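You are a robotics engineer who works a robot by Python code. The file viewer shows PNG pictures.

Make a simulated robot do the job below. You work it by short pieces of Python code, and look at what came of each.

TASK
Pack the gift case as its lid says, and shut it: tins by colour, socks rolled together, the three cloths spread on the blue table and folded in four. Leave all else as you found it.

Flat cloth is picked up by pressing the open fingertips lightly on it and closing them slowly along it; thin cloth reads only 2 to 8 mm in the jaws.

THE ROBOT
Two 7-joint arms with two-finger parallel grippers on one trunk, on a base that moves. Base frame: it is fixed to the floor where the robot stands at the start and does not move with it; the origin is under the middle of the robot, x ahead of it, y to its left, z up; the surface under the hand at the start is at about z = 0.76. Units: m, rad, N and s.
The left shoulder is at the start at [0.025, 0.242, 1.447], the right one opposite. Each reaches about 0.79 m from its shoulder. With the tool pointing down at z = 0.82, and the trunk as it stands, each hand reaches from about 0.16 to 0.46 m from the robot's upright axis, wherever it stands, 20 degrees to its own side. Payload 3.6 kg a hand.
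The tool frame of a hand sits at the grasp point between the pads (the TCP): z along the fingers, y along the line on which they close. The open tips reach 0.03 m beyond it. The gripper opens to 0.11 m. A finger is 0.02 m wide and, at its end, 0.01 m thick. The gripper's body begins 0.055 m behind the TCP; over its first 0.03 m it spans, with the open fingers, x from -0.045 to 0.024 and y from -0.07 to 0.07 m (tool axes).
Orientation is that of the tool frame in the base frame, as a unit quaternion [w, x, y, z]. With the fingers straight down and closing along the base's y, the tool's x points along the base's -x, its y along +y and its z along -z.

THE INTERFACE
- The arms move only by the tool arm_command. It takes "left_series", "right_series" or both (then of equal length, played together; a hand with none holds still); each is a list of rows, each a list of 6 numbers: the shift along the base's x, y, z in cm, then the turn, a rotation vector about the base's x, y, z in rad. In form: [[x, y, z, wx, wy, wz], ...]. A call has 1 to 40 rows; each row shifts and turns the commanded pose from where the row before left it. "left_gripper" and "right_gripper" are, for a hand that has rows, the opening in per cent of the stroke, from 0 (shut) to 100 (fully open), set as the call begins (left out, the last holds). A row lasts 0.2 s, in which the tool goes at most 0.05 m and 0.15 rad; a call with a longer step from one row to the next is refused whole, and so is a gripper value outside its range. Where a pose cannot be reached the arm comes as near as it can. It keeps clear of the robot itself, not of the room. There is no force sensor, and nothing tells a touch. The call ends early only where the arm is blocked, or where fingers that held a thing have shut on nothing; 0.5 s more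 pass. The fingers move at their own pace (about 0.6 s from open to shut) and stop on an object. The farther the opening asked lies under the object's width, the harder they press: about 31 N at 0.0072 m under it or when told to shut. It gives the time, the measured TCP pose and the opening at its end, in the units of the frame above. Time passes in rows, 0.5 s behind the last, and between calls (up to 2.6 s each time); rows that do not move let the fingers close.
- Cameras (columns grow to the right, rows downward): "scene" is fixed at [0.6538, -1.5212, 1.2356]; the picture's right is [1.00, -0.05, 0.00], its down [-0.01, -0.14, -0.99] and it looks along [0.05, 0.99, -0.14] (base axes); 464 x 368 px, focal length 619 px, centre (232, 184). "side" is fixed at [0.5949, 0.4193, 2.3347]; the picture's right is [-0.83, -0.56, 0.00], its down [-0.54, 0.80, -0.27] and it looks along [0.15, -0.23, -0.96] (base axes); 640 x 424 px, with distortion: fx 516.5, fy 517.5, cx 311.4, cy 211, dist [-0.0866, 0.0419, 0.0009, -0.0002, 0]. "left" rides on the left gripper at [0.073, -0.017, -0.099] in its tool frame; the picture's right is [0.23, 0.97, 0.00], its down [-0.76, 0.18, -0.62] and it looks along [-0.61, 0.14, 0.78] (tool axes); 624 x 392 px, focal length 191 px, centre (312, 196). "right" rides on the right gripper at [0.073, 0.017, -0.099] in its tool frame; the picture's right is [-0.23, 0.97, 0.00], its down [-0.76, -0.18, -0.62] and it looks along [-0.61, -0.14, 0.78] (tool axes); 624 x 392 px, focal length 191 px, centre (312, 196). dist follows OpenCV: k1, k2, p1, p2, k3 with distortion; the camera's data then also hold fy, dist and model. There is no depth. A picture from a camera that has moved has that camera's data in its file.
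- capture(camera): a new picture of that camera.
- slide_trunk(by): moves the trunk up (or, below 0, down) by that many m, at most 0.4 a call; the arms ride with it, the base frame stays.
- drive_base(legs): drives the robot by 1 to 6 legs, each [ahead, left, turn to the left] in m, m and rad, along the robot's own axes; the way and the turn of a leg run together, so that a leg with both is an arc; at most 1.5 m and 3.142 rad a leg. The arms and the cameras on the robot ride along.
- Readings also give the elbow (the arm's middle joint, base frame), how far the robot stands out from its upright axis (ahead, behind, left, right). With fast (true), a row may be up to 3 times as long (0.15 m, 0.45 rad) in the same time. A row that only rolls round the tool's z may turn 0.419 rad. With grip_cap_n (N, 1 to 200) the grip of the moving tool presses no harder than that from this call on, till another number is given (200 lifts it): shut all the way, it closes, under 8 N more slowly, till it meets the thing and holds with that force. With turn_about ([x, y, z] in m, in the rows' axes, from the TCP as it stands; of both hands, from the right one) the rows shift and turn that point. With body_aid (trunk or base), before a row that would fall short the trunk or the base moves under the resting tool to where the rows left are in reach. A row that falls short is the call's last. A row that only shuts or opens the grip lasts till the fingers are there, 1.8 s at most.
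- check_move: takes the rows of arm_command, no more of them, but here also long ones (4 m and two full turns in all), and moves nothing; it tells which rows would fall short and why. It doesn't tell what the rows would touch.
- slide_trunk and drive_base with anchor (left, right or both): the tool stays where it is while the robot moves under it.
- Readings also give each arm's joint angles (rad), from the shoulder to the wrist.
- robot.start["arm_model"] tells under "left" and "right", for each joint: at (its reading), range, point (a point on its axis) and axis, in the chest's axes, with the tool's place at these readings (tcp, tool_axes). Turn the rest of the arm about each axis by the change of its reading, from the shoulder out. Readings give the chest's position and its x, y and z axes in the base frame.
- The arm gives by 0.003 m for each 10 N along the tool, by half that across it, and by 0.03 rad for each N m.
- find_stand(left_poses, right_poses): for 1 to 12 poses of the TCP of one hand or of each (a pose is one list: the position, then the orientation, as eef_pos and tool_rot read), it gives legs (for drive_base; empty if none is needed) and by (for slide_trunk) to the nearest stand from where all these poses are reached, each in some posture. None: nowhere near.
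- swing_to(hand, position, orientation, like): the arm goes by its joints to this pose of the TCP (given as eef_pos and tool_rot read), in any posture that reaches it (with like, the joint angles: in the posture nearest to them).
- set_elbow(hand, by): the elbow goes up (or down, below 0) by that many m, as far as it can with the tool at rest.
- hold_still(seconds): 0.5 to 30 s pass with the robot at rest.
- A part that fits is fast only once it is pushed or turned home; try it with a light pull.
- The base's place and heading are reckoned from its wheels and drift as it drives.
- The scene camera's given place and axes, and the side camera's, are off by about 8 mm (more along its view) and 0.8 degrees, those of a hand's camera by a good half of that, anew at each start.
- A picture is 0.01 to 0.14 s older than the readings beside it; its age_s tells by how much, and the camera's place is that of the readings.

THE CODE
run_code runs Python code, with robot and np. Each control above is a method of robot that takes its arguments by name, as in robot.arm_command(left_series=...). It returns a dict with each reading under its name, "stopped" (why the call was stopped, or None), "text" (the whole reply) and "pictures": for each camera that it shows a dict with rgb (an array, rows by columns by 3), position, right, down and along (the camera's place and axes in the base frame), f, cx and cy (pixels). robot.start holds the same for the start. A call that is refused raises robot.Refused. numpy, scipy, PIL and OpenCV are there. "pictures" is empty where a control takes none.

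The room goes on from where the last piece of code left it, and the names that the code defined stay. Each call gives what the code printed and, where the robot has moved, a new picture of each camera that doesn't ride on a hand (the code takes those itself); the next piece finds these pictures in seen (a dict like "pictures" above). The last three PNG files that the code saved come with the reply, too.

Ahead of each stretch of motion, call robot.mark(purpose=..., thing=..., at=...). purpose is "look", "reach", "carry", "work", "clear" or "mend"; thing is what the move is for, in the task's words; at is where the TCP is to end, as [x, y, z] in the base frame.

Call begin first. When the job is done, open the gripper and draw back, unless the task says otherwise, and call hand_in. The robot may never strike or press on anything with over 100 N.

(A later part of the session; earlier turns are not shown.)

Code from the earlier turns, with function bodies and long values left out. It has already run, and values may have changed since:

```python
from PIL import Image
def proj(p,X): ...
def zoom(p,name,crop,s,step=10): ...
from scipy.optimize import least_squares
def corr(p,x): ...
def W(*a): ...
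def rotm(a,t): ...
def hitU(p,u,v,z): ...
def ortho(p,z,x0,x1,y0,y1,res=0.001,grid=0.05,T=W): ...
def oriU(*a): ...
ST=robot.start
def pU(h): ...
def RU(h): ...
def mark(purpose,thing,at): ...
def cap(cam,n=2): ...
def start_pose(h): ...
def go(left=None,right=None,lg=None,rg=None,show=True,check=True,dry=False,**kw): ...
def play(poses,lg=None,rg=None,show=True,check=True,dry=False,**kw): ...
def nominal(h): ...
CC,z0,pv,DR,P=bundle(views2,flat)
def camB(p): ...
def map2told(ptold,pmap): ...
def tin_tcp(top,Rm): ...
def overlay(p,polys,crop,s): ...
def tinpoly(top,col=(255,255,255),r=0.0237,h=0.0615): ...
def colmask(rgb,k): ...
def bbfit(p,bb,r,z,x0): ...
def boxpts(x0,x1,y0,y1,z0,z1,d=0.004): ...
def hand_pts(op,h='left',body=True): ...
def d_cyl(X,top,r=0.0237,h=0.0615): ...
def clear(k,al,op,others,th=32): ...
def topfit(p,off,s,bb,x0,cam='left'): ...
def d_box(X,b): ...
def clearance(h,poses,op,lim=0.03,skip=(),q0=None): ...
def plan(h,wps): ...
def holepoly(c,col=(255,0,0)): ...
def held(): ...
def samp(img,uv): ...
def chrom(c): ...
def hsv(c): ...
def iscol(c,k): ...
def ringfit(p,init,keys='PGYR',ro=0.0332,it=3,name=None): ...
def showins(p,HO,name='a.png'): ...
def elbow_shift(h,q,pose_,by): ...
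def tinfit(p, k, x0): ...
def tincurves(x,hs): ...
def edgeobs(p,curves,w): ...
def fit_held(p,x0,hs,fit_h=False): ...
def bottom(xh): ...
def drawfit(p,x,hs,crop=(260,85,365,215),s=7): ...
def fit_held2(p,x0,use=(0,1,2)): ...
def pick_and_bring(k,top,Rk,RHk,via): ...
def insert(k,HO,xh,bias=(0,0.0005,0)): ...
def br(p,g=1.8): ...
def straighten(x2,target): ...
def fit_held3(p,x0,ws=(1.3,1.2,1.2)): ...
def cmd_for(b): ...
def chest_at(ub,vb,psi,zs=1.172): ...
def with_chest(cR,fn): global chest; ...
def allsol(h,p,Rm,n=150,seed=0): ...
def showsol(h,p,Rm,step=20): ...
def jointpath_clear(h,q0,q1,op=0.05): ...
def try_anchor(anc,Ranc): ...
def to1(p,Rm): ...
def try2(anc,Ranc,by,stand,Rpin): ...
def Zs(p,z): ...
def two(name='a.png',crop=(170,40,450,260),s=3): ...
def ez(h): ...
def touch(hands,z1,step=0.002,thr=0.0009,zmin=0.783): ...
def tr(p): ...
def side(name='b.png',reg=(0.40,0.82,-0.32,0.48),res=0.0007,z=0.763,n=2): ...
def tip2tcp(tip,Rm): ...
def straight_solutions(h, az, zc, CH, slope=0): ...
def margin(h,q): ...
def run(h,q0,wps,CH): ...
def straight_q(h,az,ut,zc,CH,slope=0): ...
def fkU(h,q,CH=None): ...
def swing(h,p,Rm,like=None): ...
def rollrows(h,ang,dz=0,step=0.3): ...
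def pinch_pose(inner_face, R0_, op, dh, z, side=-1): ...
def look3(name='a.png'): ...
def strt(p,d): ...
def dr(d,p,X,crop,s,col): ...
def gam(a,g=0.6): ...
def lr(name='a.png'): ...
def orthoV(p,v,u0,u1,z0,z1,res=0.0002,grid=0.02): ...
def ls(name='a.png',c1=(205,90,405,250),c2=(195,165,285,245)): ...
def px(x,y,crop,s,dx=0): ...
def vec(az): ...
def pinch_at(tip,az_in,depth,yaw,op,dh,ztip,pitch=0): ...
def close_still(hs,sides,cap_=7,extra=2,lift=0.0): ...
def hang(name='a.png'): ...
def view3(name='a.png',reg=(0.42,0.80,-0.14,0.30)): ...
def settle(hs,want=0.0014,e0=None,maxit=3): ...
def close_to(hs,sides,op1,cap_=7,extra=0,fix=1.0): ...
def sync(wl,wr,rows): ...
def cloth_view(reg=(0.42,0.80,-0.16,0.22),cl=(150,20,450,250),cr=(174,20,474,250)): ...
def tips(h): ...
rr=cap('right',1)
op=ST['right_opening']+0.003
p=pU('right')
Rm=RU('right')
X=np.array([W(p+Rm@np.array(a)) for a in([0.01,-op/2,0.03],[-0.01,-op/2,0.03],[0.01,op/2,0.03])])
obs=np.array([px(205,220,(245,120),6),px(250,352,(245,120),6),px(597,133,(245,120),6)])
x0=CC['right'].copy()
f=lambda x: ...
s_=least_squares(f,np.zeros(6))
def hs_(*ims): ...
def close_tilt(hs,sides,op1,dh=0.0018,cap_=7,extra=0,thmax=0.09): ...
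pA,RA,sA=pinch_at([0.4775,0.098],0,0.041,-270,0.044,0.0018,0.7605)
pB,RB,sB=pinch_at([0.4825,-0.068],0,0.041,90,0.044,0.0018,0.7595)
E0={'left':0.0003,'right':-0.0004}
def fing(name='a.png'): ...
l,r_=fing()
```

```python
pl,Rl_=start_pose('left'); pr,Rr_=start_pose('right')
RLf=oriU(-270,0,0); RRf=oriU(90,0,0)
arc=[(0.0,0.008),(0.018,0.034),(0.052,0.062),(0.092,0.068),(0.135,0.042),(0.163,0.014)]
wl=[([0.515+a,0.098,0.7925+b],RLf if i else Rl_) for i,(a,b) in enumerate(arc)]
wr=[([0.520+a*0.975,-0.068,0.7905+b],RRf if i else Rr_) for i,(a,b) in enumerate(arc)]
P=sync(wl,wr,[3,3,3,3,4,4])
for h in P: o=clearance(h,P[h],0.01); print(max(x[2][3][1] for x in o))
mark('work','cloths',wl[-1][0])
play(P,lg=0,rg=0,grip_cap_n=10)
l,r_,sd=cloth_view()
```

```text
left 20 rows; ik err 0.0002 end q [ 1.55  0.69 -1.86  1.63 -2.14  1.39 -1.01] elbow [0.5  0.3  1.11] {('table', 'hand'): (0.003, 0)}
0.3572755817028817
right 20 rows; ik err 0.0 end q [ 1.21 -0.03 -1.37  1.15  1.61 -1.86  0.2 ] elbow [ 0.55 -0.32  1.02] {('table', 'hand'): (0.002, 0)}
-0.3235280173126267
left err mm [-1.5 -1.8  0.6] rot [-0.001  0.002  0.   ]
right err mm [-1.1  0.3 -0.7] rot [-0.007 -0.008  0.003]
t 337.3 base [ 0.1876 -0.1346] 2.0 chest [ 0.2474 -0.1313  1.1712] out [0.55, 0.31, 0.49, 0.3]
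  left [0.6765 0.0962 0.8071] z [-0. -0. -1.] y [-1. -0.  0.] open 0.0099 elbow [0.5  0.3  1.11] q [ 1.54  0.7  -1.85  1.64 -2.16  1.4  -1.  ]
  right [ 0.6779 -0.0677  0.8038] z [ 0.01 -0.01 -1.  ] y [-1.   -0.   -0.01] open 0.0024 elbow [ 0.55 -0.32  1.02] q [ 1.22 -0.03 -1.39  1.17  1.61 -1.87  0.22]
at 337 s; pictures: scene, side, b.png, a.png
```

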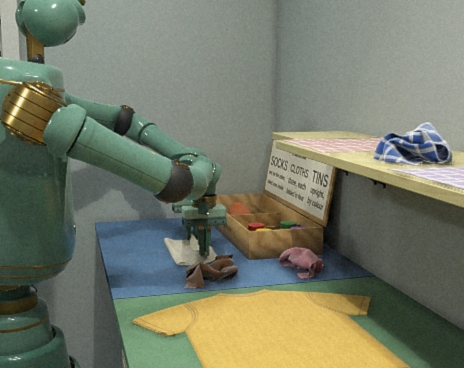

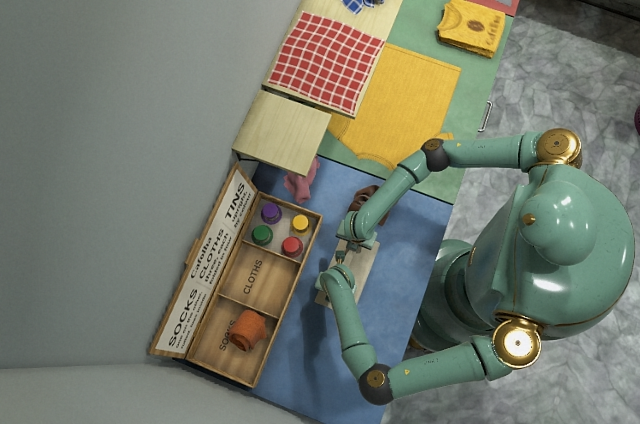

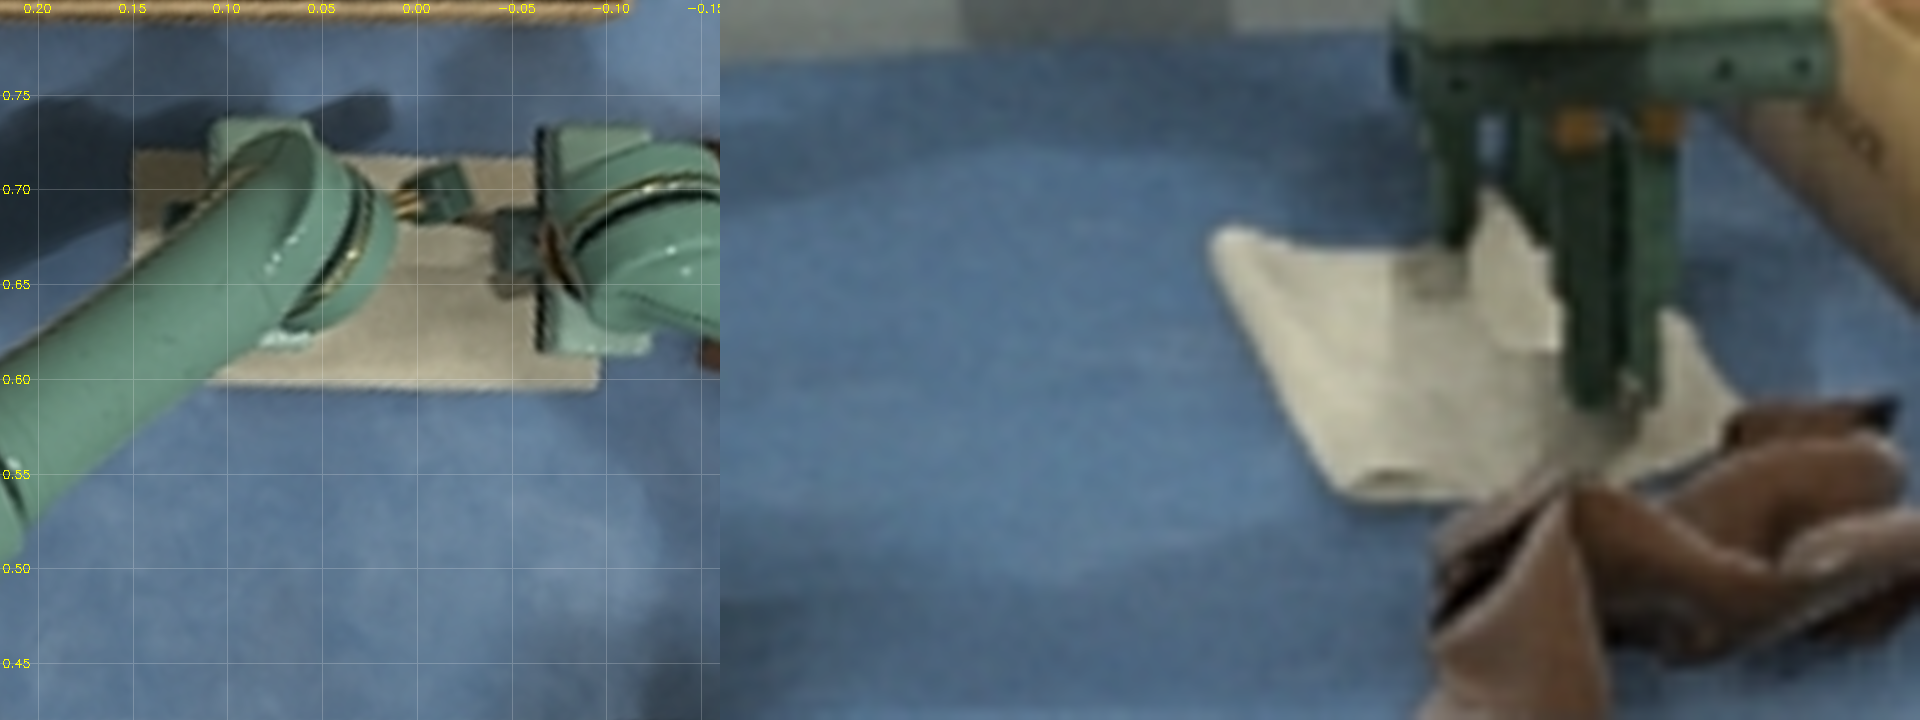

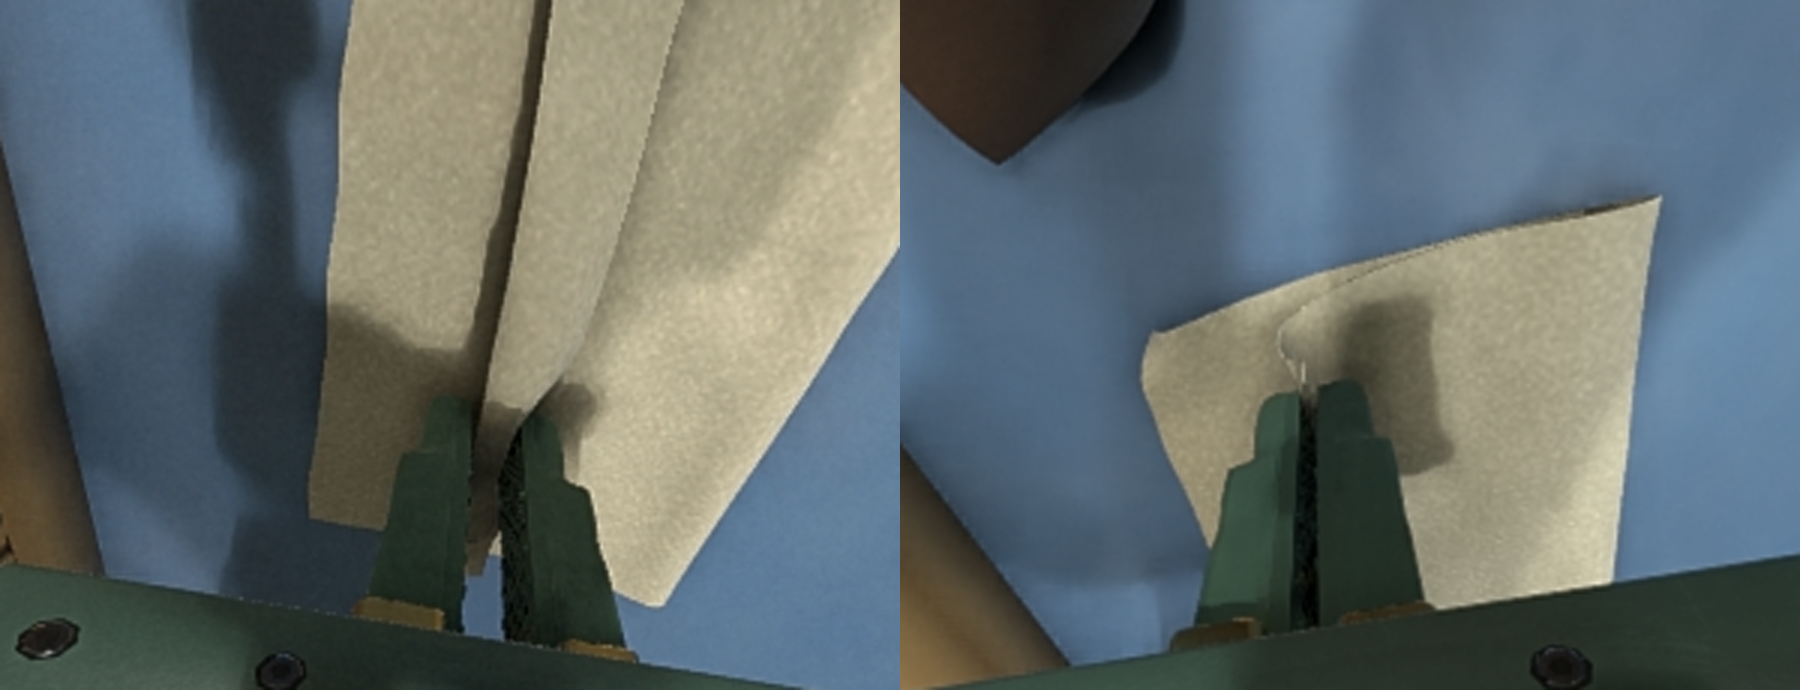

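```python
wl=[([0.683,0.098,0.7985],RLf),([0.706,0.098,0.7985],RLf)]
wr=[([0.683,-0.068,0.7965],RRf),([0.709,-0.068,0.7965],RRf)]
play(sync(wl[:1],wr[:1],[2]),show=False)
play(sync(wl[1:],wr[1:],[4]),lg=0.055,rg=0.055,grip_cap_n=12)
l,r_,sd=cloth_view()
```

```text
left err mm [-1.3 -1.5  0.4] rot [-0.003  0.003  0.   ]
right err mm [-0.2  0.5  0.6] rot [-0.006 -0.002  0.   ]
t 339.2 base [ 0.1876 -0.1346] 2.0 chest [ 0.2478 -0.1314  1.1708] out [0.58, 0.31, 0.48, 0.3]
  left [0.7047 0.0965 0.7989] z [-0. -0. -1.] y [-1. -0.  0.] open 0.0552 elbow [0.51 0.28 1.1 ] q [ 1.52  0.63 -1.83  1.49 -2.11  1.39 -1.09]
  right [ 0.7088 -0.0675  0.7971] z [ 0.   -0.01 -1.  ] y [-1. -0. -0.] open 0.0546 elbow [ 0.55 -0.3   1.03] q [ 1.23 -0.1  -1.35  0.96  1.57 -1.8   0.05]
at 339 s; pictures: scene, side, b.png, a.png
```

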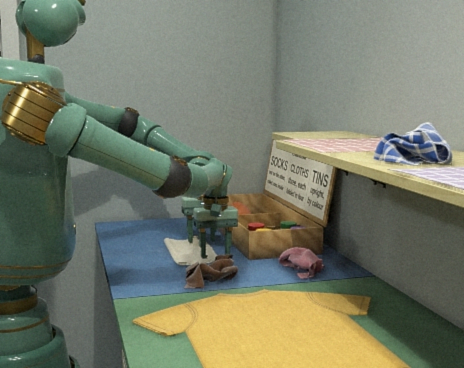

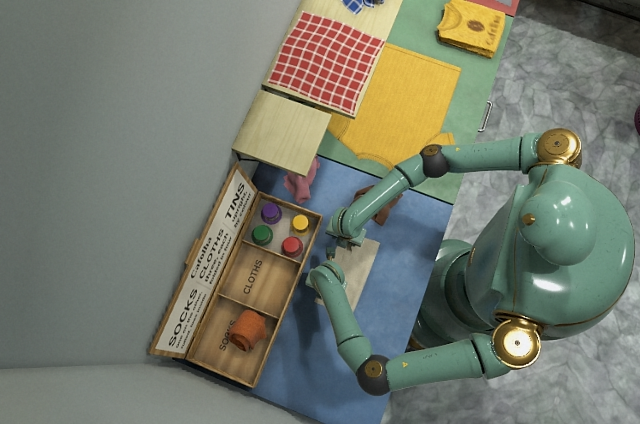

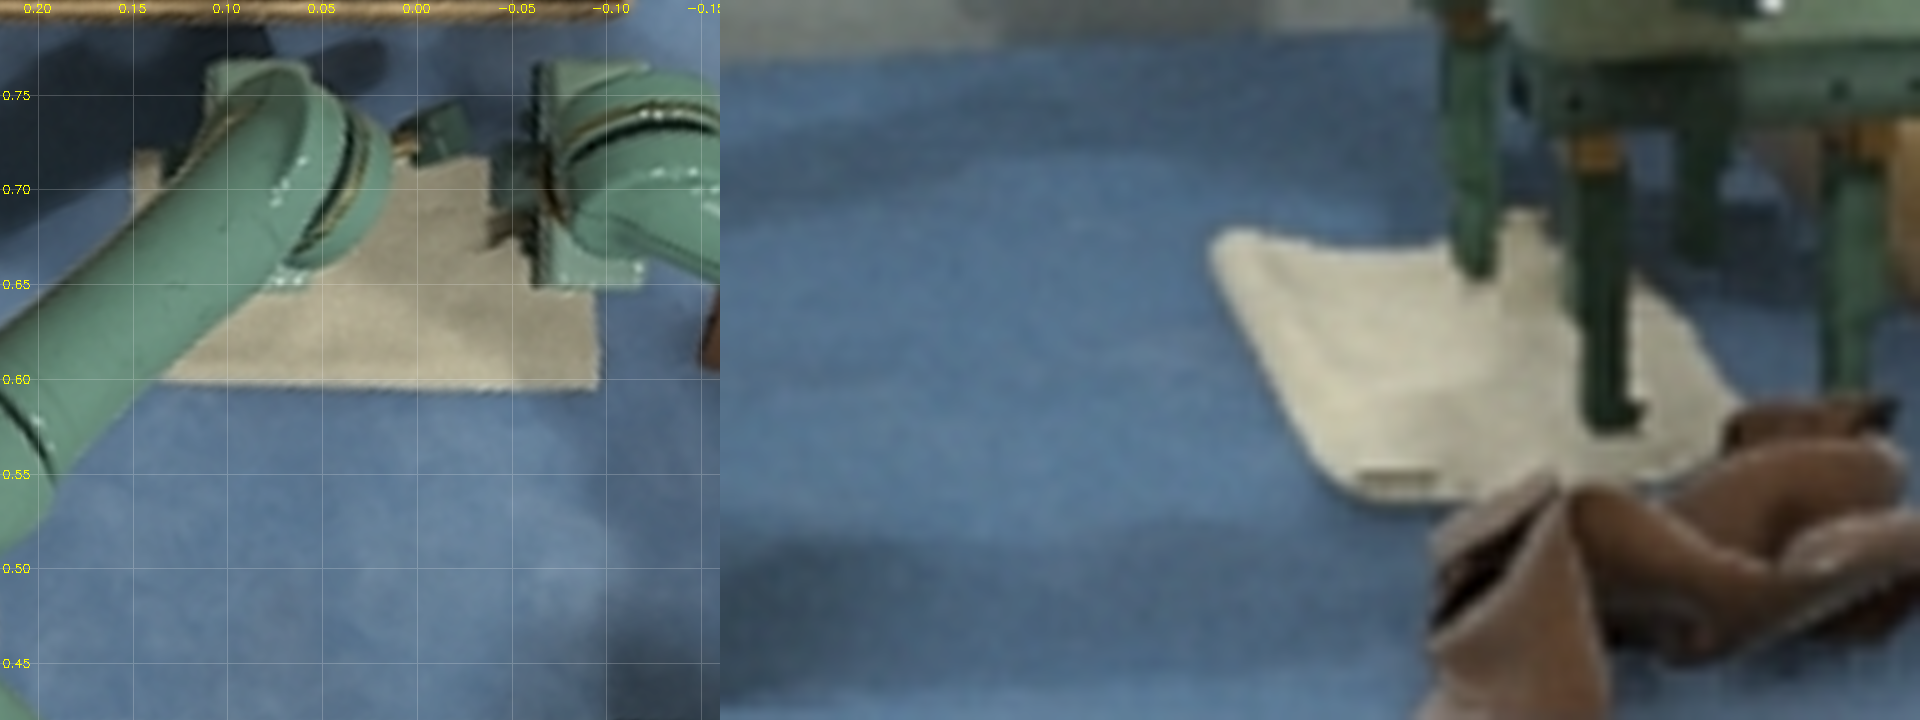

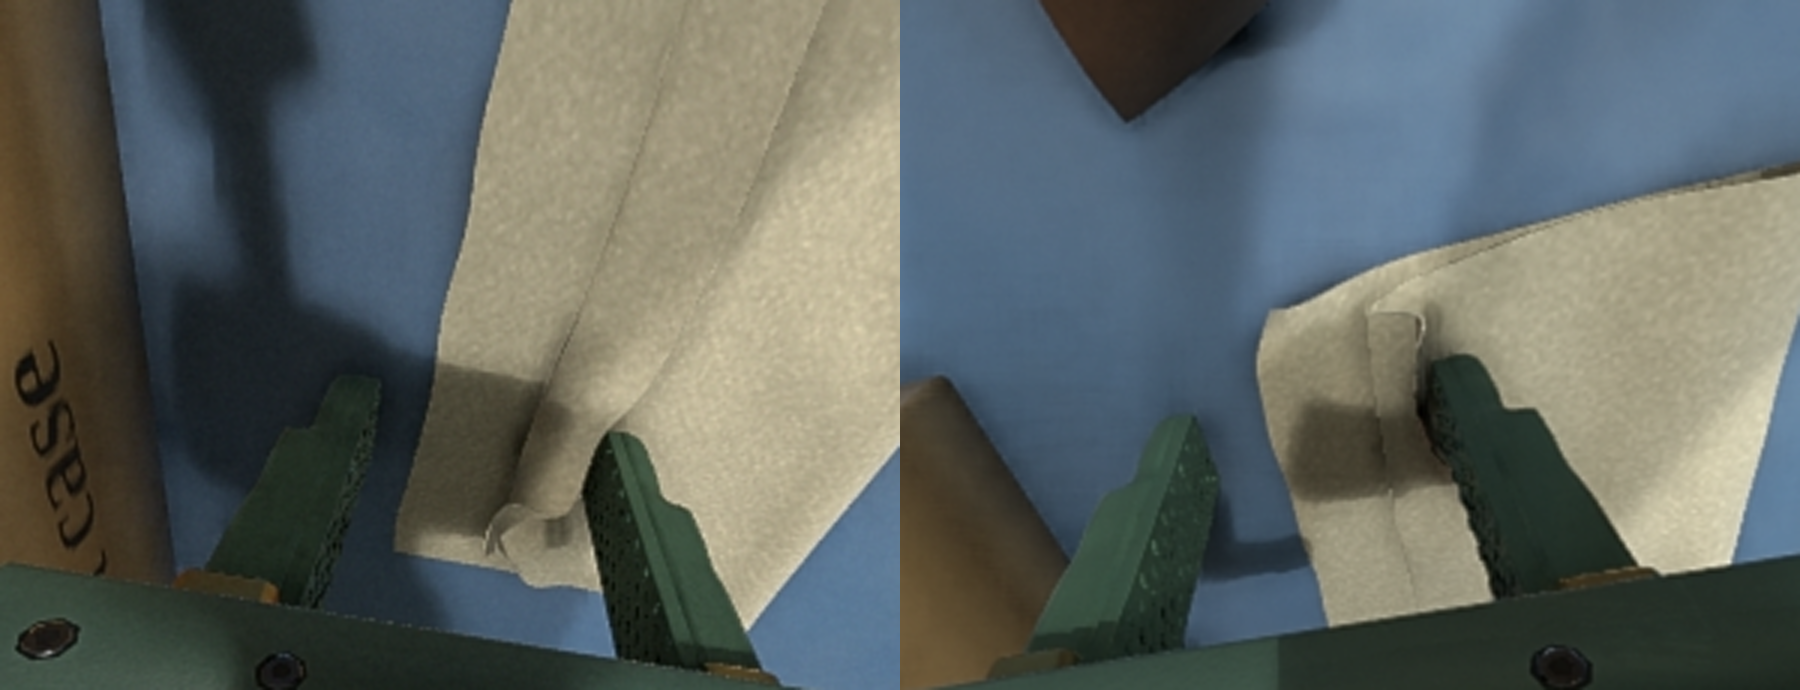

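```python
def sweep(hs,dirs,prof,op1,rows):
    """rear finger follows prof (forward, up); the opening shrinks to op1 meanwhile"""
    P={}; T=np.r_[0,np.cumsum(rows)]; pr_=np.vstack([[0,0],prof])
    for h in hs:
        p,Rm=start_pose(h); op0=ST[h+'_opening']; P[h]=[]
        for i in range(1,T[-1]+1):
            a,b=np.interp(i,T,pr_[:,0]),np.interp(i,T,pr_[:,1]); op=max(op0-0.00264*i,op1) if op1<op0 else op0
            P[h].append((p+dirs[h]*(a-(op0-op)/2)+[0,0,b],Rm))
    return play(P,op1 if 'left' in hs else None,op1 if 'right' in hs else None,grip_cap_n=7)
mark('work','cloths',[0.735,0.098,0.80])
sweep(['left','right'],{'left':vec(0),'right':vec(0)},[(0.008,0.007),(0.02,0.011),(0.032,0.006),(0.044,0.001)],0.03,[3,3,3,3])
l,r_,sd=cloth_view()
```

```text
left err mm [-1.6 -1.9  0.1] rot [-0.005  0.009  0.   ]
right err mm [-0.9  0.2  0. ] rot [-0.006 -0.005  0.   ]
t 342.0 base [ 0.1876 -0.1346] 2.0 chest [ 0.2479 -0.1315  1.1708] out [0.61, 0.31, 0.45, 0.3]
  left [0.7358 0.0961 0.7996] z [-0.01 -0.   -1.  ] y [-1.   -0.    0.01] open 0.0312 elbow [0.53 0.26 1.1 ] q [ 1.52  0.55 -1.82  1.32 -2.05  1.4  -1.21]
  right [ 0.7398 -0.0678  0.7975] z [ 0.01 -0.01 -1.  ] y [-1.   -0.   -0.01] open 0.0306 elbow [ 0.54 -0.28  1.04] q [ 1.27 -0.19 -1.32  0.71  1.54 -1.73 -0.13]
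at 342 s; pictures: scene, side, b.png, a.png
```

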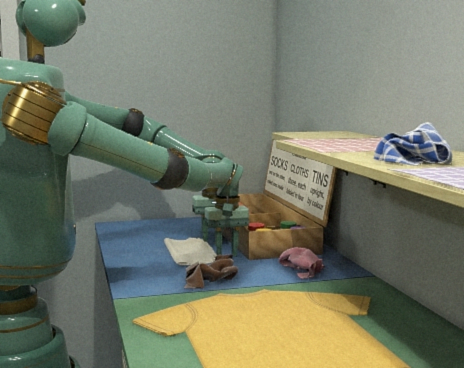

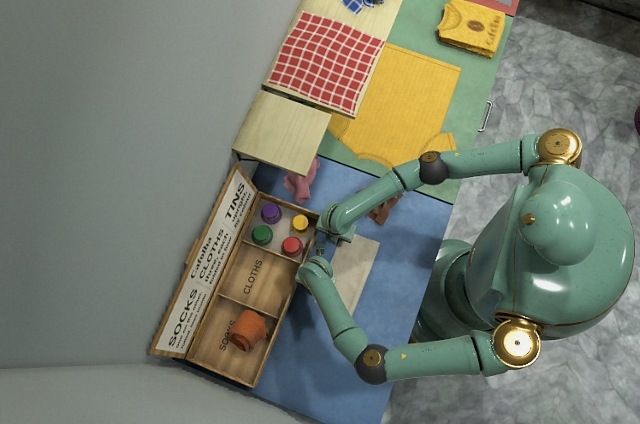

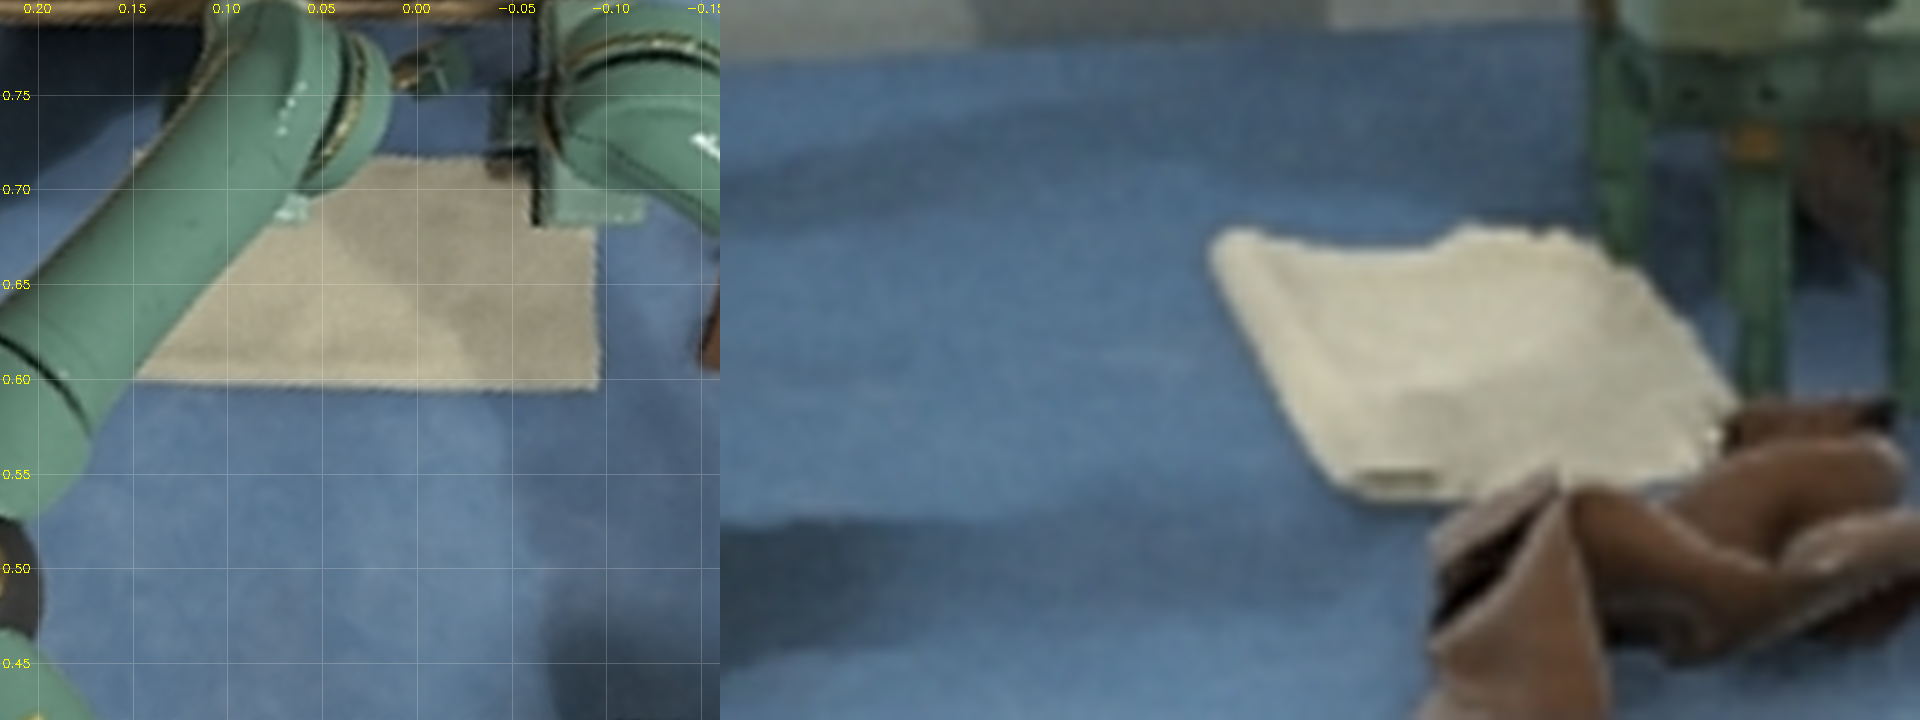

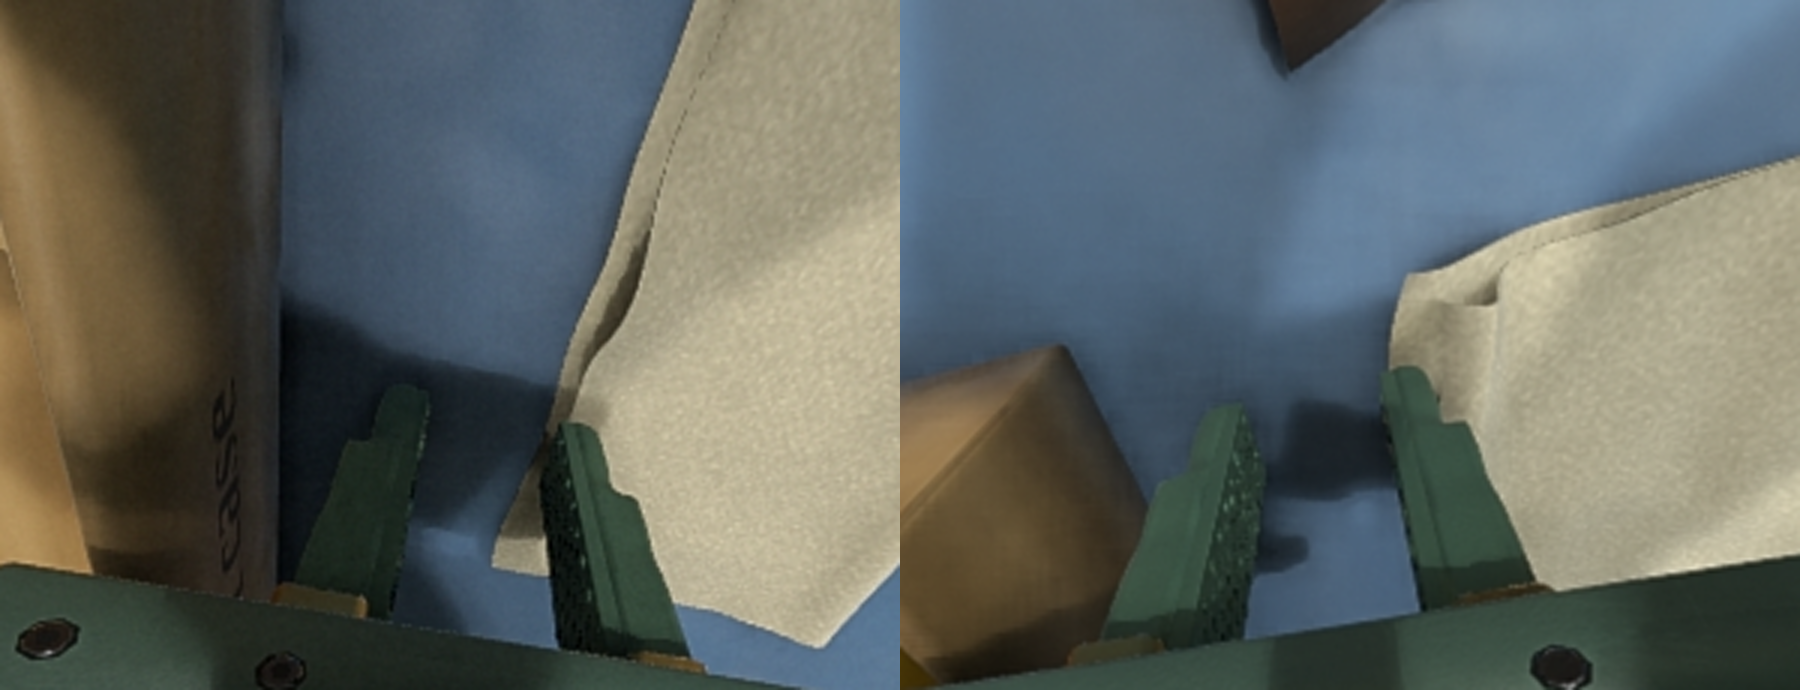

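```python
pl,Rl_=start_pose('left'); pr,Rr_=start_pose('right')
pA,RA,sA=pinch_at([0.668,-0.097],90,0.042,-180,0.046,0.0028,0.762)
wl=[(pl+[-0.003,0,0.03],Rl_),([0.705,0.05,0.85],oriU(-235,0,0)),(pA+[0,0,0.028],RA)]
wr=[(pr+[-0.006,-0.003,0.04],Rr_),([0.68,-0.19,0.92],oriU(75,0,0)),([0.61,-0.27,0.95],oriU(55,0,0))]
P=sync(wl,wr,[3,6,8])
for h in P: o=clearance(h,P[h],0.044); print(max(x[2][3][1] for x in o))
mark('reach','cloths',pA)
play(P,lg=0.046,rg=0.046,grip_cap_n=12)
l=corr(cap('left',3),CC['left']); r_=corr(cap('right',3),CC['right'])
hs_(ortho(l,0.763,0.58,0.74,-0.13,0.0,res=0.0002,grid=0.01),ortho(l,0.763,0.55,0.77,-0.13,0.2,res=0.000275)).save('a.png')
```

```text
left 17 rows; ik err 0.0001 end q [ 1.41  0.25 -1.65  1.48 -2.42  1.73  0.71] elbow [0.55 0.17 1.07] {('table', 'hand'): (0.02, 0), ('caseF', 'hand'): (0.015, 0)}
0.2697580526601374
right 17 rows; ik err 0.0001 end q [ 1.49  0.72 -1.38  2.09  2.13 -2.08  1.13] elbow [ 0.53 -0.55  1.11] {('table', 'hand'): (0.022, 0), ('caseF', 'hand'): (0.012, 0), ('caseR', 'hand'): (0.014, 0)}
-0.2832295145344105
left err mm [-2.7 -1.6 -0.4] rot [0.    0.001 0.003]
right err mm [-0.8  0.5  0.4] rot [-0.003  0.001  0.002]
t 345.9 base [ 0.1876 -0.1346] 2.0 chest [ 0.2476 -0.1314  1.1712] out [0.58, 0.31, 0.35, 0.49]
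  left [ 0.6653 -0.081   0.8185] z [-0.    0.05 -1.  ] y [ 0.   -1.   -0.05] open 0.0462 elbow [0.55 0.17 1.07] q [ 1.41  0.24 -1.65  1.49 -2.42  1.73  0.72]
  right [ 0.6092 -0.2695  0.9504] z [-0. -0. -1.] y [-0.82  0.57 -0.  ] open 0.0456 elbow [ 0.53 -0.55  1.11] q [ 1.5   0.72 -1.4   2.1   2.13 -2.07  1.13]
at 346 s; pictures: scene, side, a.png
```

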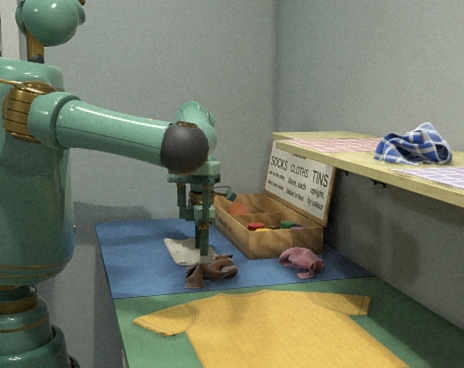

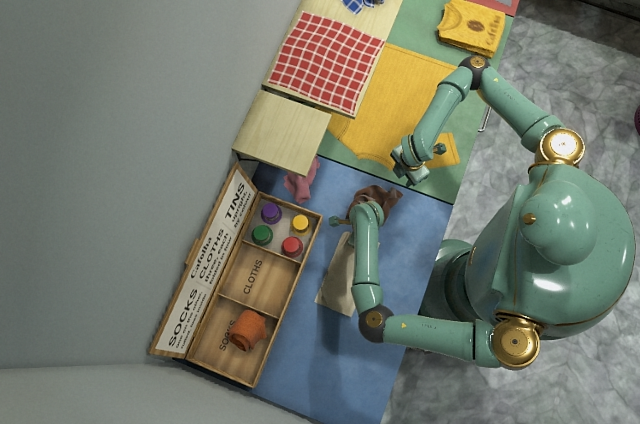

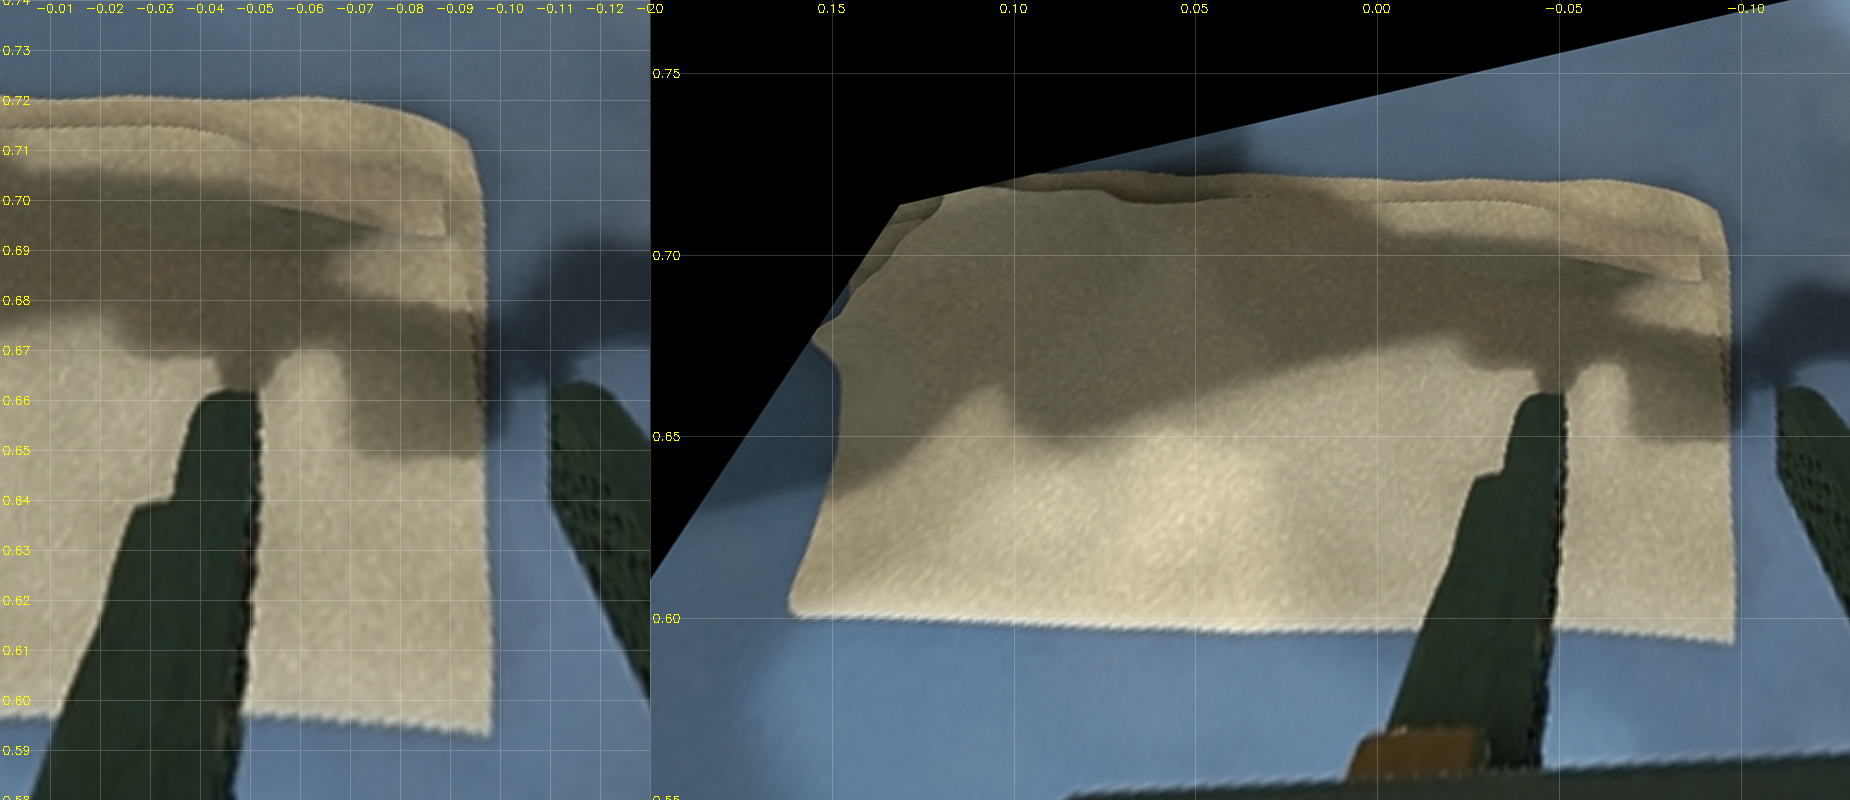

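```python
pA,RA,sA=pinch_at([0.669,-0.096],90,0.042,-180,0.046,0.0028,0.7618)
go(left=[(pA+[0,0,0.009],RA,0.008),(pA,RA,0.004)],show=False)
settle(['left'],want=0.0024,e0={'left':0.0}); print(pU('left'))
mark('work','cloths',pA+[0,0.02,0])
close_tilt(['left'],{'left':sA},0.025,dh=0.0028,thmax=0.11)
l=corr(cap('left',2),CC['left']); a1=gam(zoom(l,None,(230,80,400,230),5),0.75)
Image.fromarray(a1).save('a.png')
```

```text
give mm {'left': np.float64(2.1)}
[ 0.6672 -0.0799  0.7928]
left err mm [-2.5 -2.9  2. ] rot [-0.007 -0.001 -0.005]
t 349.3 base [ 0.1876 -0.1346] 2.0 chest [ 0.2474 -0.1318  1.1715] out [0.58, 0.31, 0.35, 0.49]
  left [ 0.6665 -0.0715  0.7928] z [ 0.    0.07 -1.  ] y [-0.   -1.   -0.07] open 0.0237 elbow [0.55 0.17 1.06] q [ 1.37  0.24 -1.68  1.45 -2.44  1.69  0.71]
  right [ 0.6091 -0.2696  0.9504] z [-0. -0. -1.] y [-0.82  0.57  0.  ] open 0.0456 elbow [ 0.53 -0.55  1.11] q [ 1.5   0.71 -1.4   2.1   2.13 -2.07  1.13]
at 349 s; pictures: scene, side, a.png
```

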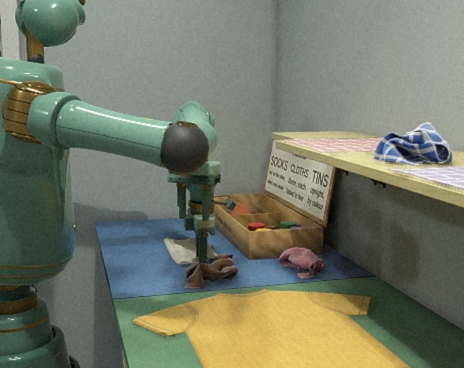

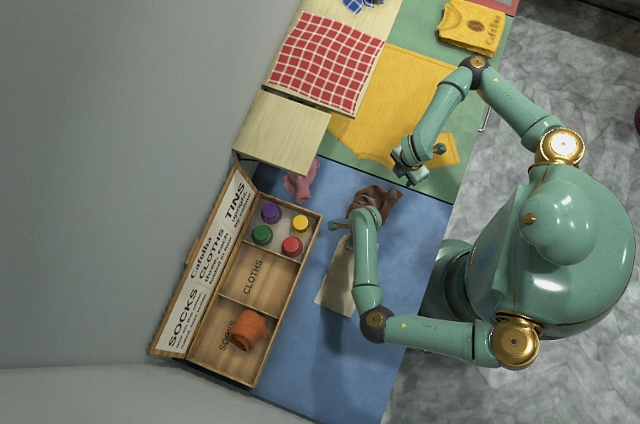

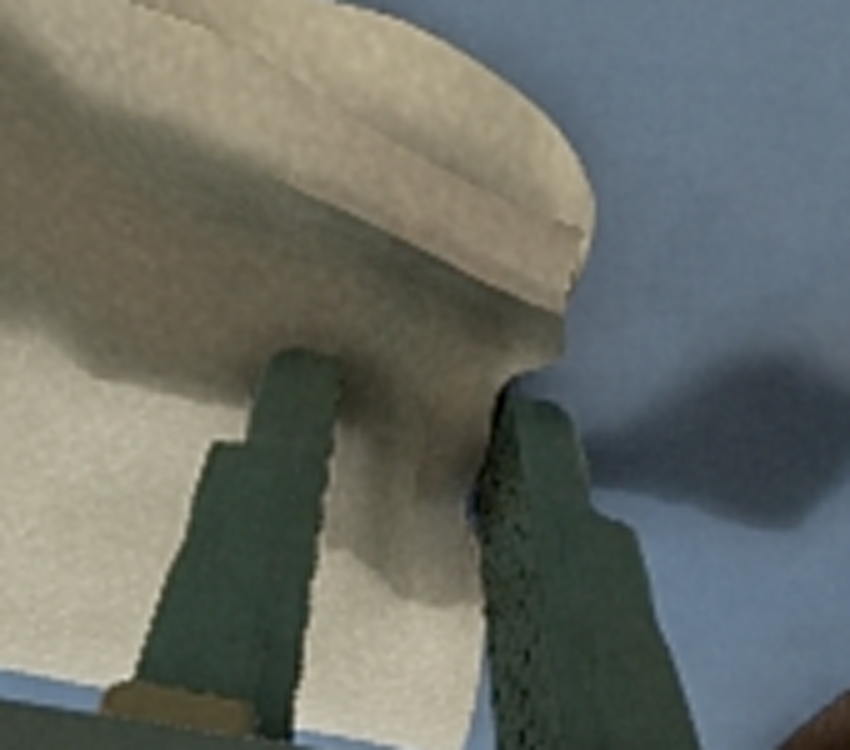

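```python
close_tilt(['left'],{'left':sA},0.0,dh=0.0028,thmax=0.11)
l=corr(cap('left',2),CC['left']); a1=gam(zoom(l,None,(230,60,400,230),5),0.75)
pl,Rl_=start_pose('left'); Rf=oriU(-180,0,0)
arc=[(0.0,0.008),(0.018,0.034),(0.054,0.064),(0.097,0.071),(0.145,0.046),(0.176,0.016)]
wl=[([0.669,-0.059+a,0.7925+b],Rf if i else Rl_,0.013,3) for i,(a,b) in enumerate(arc)]
mark('work','cloths',wl[-1][0])
if ST['left_opening']>0.003:
    go(left=wl,lg=0,grip_cap_n=10)
l=corr(cap('left',2),CC['left']); r_=corr(cap('right',2),CC['right']); sc=corr(cap('scene',3),CC['scene'])
hs_(a1,gam(zoom(l,None,(200,30,430,243),4),0.75)).save('a.png'); zoom(sc,'b.png',(150,215,235,275),12); print(proj(r_,W(pU('left'))))
```

```text
left err mm [-2.  -1.4  1.2] rot [-0.004 -0.007 -0.003]
t 351.3 base [ 0.1876 -0.1346] 2.0 chest [ 0.2473 -0.1316  1.1715] out [0.58, 0.31, 0.35, 0.49]
  left [ 0.667  -0.0617  0.7925] z [ 0.01  0.11 -0.99] y [-0.   -0.99 -0.11] open 0.0033 elbow [0.55 0.17 1.06] q [ 1.39  0.25 -1.7   1.45 -2.45  1.71  0.71]
  right [ 0.609  -0.2694  0.9505] z [-0. -0. -1.] y [-0.82  0.57  0.  ] open 0.0456 elbow [ 0.53 -0.55  1.11] q [ 1.5   0.71 -1.4   2.1   2.13 -2.07  1.13]
left err mm [-2.1 -0.9 -0.4] rot [-0.002 -0.002 -0.004]
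t 355.9 base [ 0.1876 -0.1346] 2.0 chest [ 0.2477 -0.1313  1.1714] out [0.59, 0.31, 0.51, 0.49]
  left [0.6669 0.1161 0.8081] z [ 0. -0. -1.] y [-0. -1.  0.] open 0.0033 elbow [0.48 0.32 1.08] q [ 1.38  0.78 -1.62  1.69 -2.32  1.55  0.46]
  right [ 0.6093 -0.2692  0.9504] z [-0. -0. -1.] y [-0.82  0.57  0.  ] open 0.0456 elbow [ 0.53 -0.55  1.11] q [ 1.5   0.71 -1.4   2.1   2.13 -2.07  1.13]
[[425.5726 260.1185]]
at 356 s; pictures: scene, side, a.png, b.png
```

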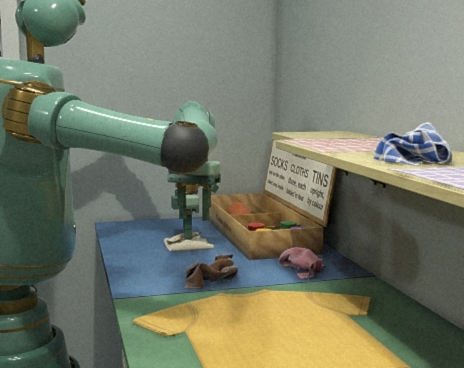

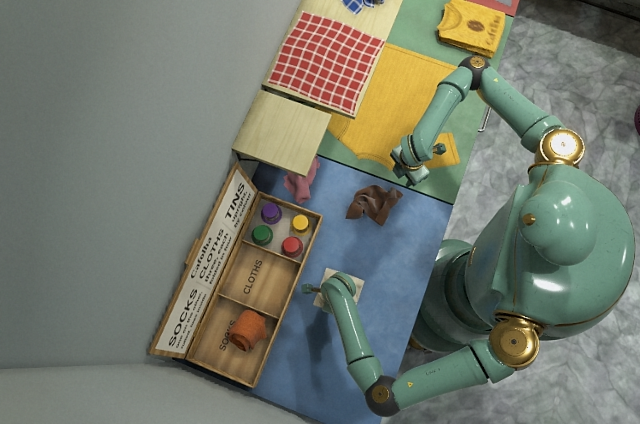

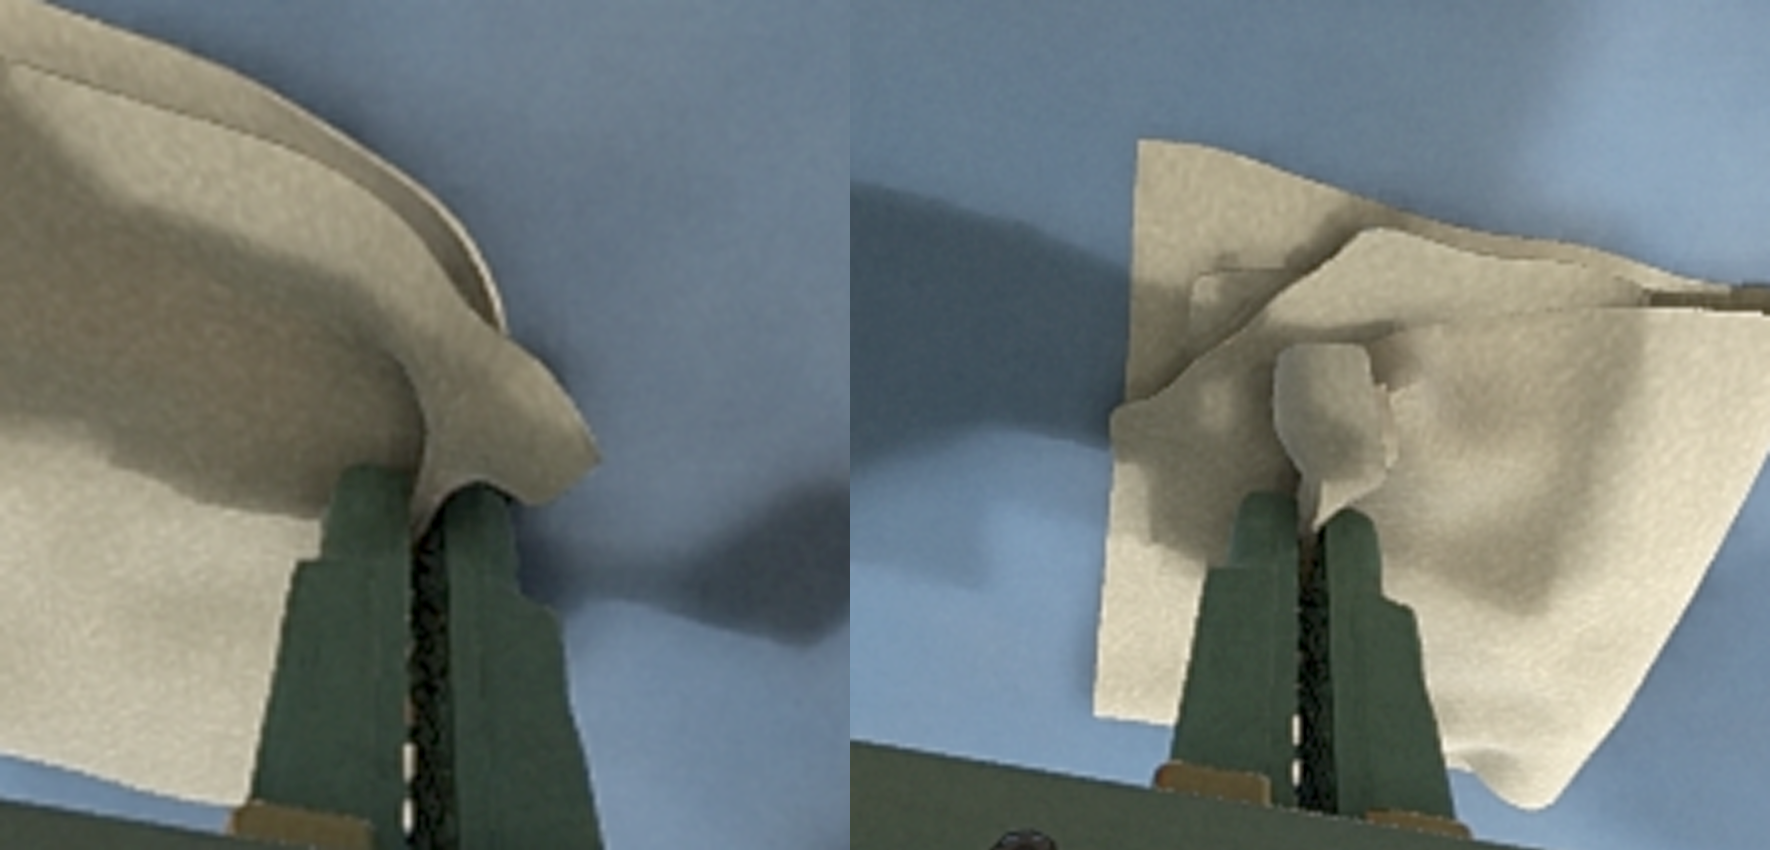

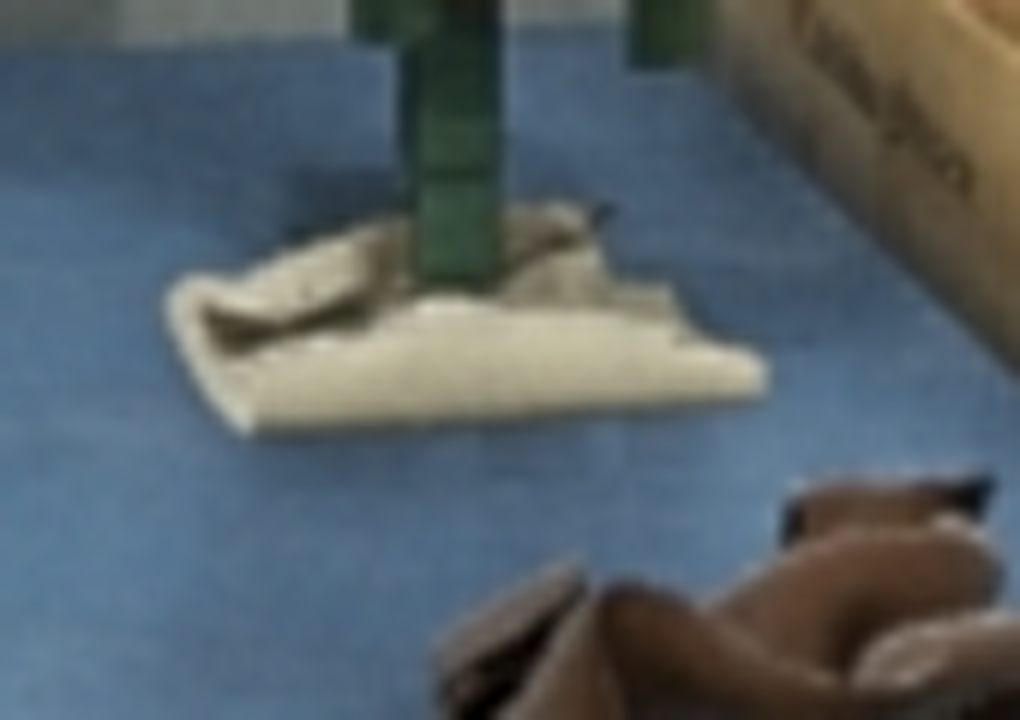

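```python
go(left=[([0.671,0.119,0.802],Rf,0.004)],show=False)
go(left=[([0.671,0.119+0.022,0.802],Rf,0.0055)],lg=0.048,grip_cap_n=12,show=False)
sweep(['left'],{'left':vec(90)},[(0.008,0.007),(0.02,0.011),(0.032,0.006),(0.044,0.001)],0.048,[3,3,3,3])
l=corr(cap('left',3),CC['left']); sc=corr(cap('scene',3),CC['scene'])
hs_(ortho(l,0.766,0.57,0.75,0.0,0.2,res=0.00025,grid=0.02),zoom(sc,None,(150,215,235,275),12)).save('a.png')
```

```text
left err mm [-2.7 -0.5 -0.3] rot [-0.    -0.004 -0.004]
t 360.9 base [ 0.1876 -0.1346] 2.0 chest [ 0.2476 -0.1313  1.1714] out [0.59, 0.31, 0.54, 0.49]
  left [0.6683 0.1845 0.8027] z [ 0. -0. -1.] y [-0. -1.  0.] open 0.0477 elbow [0.45 0.35 1.09] q [ 1.36  0.92 -1.61  1.65 -2.26  1.49  0.31]
  right [ 0.6093 -0.2693  0.9504] z [-0. -0. -1.] y [-0.82  0.57  0.  ] open 0.0456 elbow [ 0.53 -0.55  1.11] q [ 1.5   0.71 -1.4   2.1   2.13 -2.07  1.13]
at 361 s; pictures: scene, side, a.png
```

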